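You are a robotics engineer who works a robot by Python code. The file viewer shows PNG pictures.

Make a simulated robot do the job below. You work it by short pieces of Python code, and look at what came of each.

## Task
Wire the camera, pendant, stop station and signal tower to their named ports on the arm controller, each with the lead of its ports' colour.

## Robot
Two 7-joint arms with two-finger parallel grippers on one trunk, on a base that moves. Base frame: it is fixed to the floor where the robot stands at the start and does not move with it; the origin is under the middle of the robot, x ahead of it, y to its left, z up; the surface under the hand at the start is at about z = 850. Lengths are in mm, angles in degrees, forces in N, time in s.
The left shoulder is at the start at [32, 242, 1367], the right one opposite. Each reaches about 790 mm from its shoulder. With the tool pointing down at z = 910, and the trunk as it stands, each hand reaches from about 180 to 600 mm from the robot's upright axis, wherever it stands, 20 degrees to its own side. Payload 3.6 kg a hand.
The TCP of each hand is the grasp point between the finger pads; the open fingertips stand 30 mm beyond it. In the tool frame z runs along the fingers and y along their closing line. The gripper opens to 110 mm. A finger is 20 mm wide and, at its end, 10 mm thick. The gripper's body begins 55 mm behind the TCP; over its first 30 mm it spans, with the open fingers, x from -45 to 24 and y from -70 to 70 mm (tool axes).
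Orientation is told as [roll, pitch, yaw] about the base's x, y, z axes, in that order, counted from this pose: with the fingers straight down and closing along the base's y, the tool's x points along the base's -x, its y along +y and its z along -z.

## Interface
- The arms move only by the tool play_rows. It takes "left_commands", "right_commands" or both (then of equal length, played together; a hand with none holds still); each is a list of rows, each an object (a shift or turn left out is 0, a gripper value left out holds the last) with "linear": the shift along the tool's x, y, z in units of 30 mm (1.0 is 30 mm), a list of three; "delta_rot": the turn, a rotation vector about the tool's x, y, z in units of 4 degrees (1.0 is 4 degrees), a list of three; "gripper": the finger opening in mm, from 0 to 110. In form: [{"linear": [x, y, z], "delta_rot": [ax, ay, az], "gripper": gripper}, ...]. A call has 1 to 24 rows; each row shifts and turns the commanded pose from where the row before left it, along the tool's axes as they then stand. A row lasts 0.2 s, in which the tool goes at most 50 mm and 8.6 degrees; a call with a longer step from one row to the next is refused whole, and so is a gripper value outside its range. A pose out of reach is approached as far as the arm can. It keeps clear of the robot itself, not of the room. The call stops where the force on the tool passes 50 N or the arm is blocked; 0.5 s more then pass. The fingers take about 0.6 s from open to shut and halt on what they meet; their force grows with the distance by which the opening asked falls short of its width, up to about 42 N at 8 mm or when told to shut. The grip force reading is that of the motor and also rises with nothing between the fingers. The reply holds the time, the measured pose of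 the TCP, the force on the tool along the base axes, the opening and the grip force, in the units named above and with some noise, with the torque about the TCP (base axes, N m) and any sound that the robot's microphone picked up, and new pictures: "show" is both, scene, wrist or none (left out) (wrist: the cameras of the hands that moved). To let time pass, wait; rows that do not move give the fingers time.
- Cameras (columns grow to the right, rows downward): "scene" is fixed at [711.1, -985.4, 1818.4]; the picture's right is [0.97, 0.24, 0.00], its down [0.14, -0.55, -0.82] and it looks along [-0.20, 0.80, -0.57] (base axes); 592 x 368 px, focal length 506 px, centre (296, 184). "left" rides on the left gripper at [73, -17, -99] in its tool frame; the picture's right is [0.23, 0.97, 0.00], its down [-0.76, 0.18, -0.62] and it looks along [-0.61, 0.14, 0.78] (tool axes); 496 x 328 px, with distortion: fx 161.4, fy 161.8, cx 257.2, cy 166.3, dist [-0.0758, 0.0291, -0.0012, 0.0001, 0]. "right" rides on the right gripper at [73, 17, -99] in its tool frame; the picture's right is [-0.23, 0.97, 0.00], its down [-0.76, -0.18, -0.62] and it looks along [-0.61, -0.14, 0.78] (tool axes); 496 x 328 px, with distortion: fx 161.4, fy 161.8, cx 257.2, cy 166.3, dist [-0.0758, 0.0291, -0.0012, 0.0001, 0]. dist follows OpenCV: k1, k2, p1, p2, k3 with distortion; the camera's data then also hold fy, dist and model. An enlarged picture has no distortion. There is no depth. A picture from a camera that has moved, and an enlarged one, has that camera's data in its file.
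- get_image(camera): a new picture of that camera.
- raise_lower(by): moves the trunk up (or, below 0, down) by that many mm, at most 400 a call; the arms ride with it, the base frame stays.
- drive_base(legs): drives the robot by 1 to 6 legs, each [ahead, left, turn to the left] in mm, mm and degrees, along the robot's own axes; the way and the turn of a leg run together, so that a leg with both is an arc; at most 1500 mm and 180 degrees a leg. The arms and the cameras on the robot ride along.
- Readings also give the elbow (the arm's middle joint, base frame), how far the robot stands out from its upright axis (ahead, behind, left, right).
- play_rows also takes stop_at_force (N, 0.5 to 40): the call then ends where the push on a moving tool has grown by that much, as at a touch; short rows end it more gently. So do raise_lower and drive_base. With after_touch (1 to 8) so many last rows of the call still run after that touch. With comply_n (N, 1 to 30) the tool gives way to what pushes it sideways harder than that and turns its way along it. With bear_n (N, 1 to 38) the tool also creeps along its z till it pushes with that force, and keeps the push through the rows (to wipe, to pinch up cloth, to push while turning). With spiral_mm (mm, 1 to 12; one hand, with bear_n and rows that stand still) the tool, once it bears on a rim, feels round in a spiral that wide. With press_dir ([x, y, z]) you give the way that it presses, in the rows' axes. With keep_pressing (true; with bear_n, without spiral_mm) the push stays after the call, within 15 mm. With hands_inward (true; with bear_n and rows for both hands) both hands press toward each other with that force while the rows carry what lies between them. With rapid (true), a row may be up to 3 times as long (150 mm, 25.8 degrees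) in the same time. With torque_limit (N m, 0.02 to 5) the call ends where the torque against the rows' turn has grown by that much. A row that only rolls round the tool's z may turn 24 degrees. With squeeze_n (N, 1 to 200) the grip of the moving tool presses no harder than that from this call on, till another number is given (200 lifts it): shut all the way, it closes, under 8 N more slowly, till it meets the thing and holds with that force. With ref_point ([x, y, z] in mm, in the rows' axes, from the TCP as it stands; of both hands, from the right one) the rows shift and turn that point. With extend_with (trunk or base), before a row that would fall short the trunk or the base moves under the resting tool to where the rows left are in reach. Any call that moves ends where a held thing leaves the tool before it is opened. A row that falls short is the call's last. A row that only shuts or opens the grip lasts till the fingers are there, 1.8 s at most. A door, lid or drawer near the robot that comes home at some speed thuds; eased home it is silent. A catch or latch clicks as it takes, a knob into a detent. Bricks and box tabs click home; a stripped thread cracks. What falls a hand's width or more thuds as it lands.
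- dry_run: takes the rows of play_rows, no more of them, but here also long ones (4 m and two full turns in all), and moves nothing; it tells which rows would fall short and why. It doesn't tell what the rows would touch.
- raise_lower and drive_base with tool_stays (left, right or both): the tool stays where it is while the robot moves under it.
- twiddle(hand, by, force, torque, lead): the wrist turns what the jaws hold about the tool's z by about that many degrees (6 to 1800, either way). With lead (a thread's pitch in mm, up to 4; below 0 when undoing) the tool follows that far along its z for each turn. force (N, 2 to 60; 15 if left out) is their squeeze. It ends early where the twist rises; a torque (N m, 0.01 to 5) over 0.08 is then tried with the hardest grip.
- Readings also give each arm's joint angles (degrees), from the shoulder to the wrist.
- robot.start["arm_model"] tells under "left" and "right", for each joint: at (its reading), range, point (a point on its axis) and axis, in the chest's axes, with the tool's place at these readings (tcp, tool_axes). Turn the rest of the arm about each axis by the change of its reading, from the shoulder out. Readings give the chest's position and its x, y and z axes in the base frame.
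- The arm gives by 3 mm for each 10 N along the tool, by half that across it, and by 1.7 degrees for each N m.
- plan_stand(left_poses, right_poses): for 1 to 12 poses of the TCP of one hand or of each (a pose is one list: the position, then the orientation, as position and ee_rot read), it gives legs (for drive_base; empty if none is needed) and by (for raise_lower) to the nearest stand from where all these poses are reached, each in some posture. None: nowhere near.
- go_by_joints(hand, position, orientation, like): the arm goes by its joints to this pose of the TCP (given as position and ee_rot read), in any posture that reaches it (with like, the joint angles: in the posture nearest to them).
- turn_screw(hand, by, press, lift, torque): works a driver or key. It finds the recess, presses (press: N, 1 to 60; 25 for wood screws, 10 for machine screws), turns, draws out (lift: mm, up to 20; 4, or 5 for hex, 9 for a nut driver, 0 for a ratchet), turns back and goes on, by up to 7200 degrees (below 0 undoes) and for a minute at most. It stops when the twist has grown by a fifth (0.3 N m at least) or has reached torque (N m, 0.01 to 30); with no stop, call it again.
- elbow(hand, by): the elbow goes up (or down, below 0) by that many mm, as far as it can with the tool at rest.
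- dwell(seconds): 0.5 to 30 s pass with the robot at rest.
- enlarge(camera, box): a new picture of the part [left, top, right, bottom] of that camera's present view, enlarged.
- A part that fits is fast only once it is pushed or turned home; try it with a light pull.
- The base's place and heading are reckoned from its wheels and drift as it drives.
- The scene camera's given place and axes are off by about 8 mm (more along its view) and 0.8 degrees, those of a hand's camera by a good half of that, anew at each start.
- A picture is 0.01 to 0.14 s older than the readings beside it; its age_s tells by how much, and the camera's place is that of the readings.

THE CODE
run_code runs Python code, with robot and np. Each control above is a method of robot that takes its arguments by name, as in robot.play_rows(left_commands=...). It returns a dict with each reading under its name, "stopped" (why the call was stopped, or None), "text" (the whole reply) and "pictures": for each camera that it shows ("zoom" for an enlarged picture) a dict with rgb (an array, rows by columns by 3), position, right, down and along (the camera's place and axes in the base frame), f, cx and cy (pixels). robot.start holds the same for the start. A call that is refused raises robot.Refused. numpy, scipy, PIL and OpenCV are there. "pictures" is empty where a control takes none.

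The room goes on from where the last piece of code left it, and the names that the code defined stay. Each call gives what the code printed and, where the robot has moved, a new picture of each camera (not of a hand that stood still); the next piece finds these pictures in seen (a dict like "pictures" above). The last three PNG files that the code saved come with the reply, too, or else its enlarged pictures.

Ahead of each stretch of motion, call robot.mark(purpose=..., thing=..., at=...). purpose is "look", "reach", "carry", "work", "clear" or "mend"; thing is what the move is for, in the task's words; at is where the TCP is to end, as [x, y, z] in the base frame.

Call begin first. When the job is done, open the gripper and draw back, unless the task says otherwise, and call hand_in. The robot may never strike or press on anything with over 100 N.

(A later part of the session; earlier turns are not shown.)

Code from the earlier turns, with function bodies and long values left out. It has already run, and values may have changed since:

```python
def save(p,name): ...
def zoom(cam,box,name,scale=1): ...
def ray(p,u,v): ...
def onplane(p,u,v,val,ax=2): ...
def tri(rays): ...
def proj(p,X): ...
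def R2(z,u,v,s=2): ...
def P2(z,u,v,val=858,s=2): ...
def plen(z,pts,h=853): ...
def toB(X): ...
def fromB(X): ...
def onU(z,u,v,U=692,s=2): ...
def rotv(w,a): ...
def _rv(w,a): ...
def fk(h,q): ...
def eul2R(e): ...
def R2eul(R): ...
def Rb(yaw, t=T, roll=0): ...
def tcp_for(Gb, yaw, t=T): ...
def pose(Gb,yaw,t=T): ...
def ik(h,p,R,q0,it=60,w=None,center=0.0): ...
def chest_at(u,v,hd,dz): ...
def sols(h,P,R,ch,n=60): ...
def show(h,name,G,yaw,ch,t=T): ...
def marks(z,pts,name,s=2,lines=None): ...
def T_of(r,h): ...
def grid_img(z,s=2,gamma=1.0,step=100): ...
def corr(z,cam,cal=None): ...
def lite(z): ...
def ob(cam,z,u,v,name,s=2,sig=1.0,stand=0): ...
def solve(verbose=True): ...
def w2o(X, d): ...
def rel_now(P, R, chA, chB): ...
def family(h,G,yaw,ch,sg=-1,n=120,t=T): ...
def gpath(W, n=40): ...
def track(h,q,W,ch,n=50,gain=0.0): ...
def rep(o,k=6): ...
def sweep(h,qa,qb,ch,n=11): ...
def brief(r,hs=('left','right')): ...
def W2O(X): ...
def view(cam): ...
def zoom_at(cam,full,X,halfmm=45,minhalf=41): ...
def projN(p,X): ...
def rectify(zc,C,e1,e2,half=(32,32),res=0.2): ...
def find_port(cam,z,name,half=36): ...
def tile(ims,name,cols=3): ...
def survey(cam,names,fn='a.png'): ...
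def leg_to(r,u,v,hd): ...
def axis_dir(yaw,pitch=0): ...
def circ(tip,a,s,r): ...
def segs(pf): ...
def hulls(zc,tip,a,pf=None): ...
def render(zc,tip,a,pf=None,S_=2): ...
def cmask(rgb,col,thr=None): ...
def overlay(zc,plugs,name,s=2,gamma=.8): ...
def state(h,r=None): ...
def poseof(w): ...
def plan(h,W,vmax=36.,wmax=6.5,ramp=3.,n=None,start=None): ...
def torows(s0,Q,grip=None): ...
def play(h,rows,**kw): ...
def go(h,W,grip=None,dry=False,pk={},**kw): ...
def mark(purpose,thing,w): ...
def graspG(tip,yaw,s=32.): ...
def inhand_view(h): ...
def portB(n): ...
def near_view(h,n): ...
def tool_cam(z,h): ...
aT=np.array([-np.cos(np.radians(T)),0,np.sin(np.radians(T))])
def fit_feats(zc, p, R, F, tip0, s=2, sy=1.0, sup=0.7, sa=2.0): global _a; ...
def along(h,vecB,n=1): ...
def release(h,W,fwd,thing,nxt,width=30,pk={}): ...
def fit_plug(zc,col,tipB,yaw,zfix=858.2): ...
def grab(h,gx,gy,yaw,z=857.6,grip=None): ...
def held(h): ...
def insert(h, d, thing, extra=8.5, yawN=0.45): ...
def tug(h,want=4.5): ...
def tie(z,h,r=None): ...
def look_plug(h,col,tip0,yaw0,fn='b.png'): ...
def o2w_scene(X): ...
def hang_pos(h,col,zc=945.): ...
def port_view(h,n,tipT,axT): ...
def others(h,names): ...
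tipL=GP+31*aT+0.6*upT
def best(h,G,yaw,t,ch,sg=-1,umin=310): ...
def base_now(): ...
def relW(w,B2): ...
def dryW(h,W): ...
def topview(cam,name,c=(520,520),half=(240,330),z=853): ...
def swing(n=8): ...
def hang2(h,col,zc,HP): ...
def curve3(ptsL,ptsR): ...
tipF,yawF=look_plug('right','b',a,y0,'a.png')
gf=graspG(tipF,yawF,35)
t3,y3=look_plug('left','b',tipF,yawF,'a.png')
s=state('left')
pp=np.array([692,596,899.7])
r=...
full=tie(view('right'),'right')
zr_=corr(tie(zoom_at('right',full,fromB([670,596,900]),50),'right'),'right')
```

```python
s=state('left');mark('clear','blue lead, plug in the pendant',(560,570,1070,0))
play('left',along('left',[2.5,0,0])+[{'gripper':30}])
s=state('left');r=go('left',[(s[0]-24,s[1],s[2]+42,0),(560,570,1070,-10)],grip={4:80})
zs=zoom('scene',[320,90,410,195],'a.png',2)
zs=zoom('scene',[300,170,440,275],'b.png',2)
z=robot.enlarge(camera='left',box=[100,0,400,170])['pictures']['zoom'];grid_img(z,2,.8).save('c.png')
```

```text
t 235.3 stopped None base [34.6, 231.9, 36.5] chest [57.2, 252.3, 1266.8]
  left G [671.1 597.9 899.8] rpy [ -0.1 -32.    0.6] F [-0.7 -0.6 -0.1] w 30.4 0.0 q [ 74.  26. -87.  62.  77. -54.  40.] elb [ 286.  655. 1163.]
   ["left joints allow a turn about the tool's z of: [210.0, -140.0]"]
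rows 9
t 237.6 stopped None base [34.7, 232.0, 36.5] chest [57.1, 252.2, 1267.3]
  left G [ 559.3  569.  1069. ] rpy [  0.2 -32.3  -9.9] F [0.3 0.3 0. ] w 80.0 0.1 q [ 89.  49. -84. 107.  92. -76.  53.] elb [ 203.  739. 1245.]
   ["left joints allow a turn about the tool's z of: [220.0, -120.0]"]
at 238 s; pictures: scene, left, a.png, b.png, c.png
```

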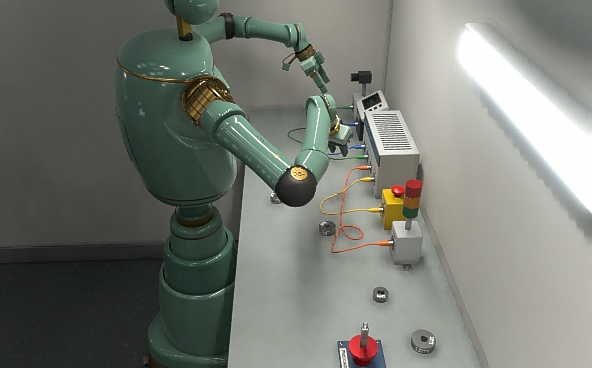

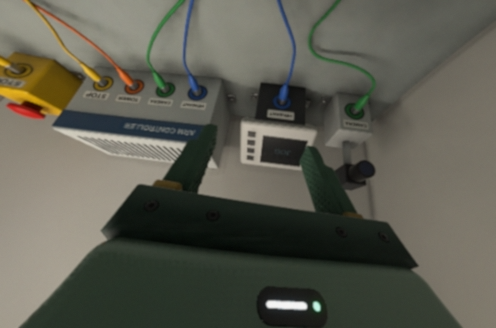

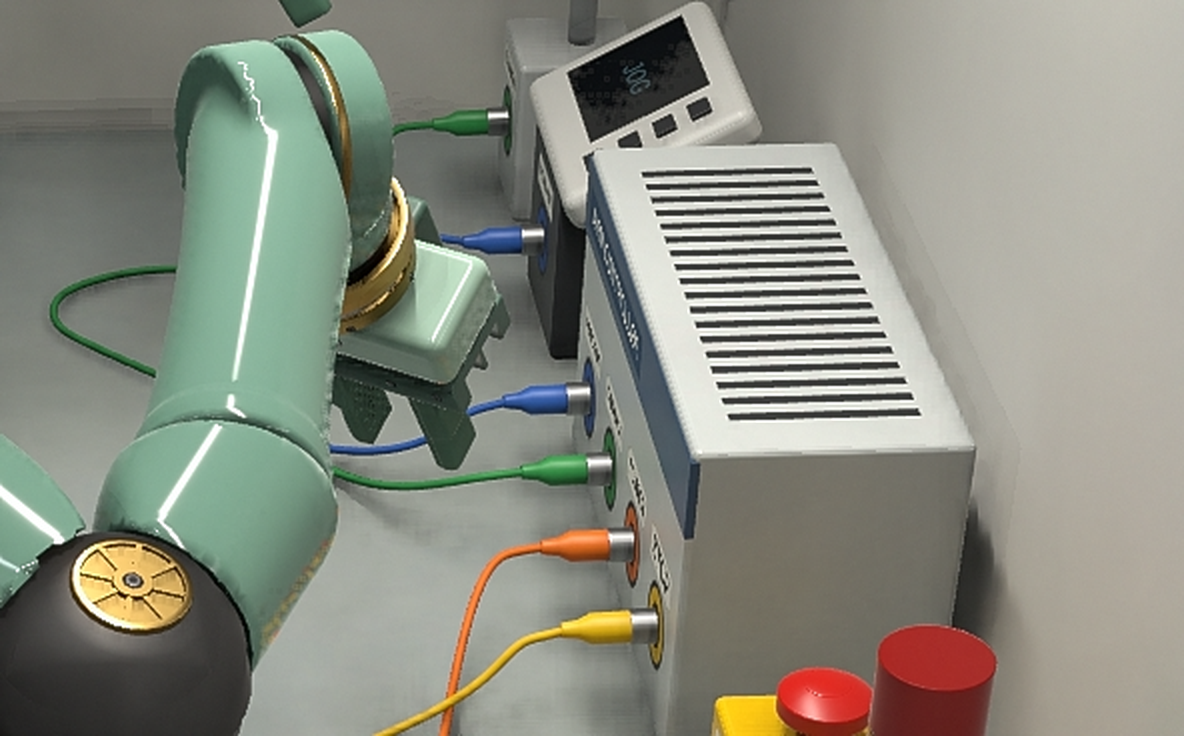

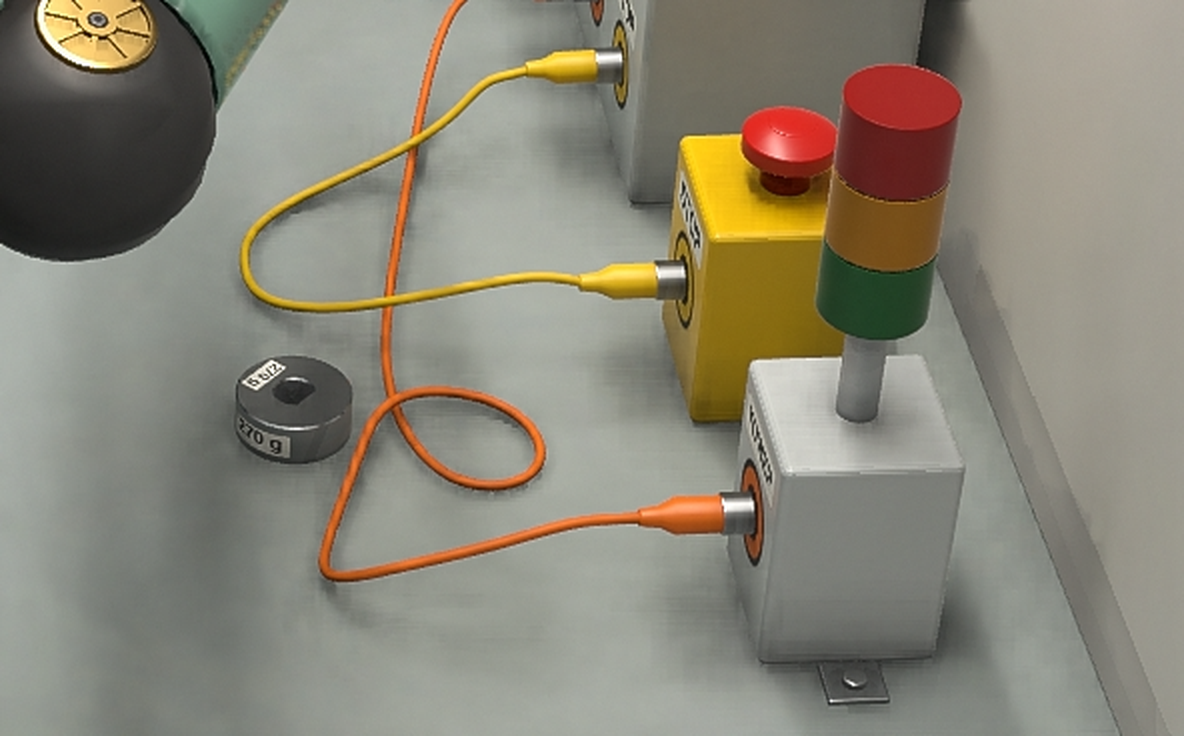

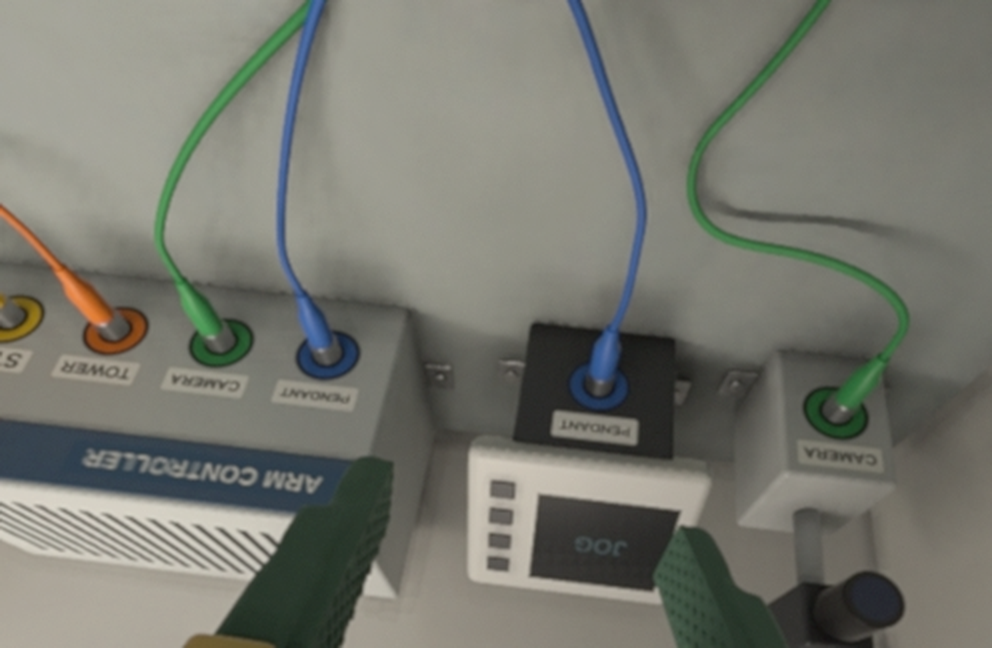

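Request:
hand_in()

```text
Handed in.
```

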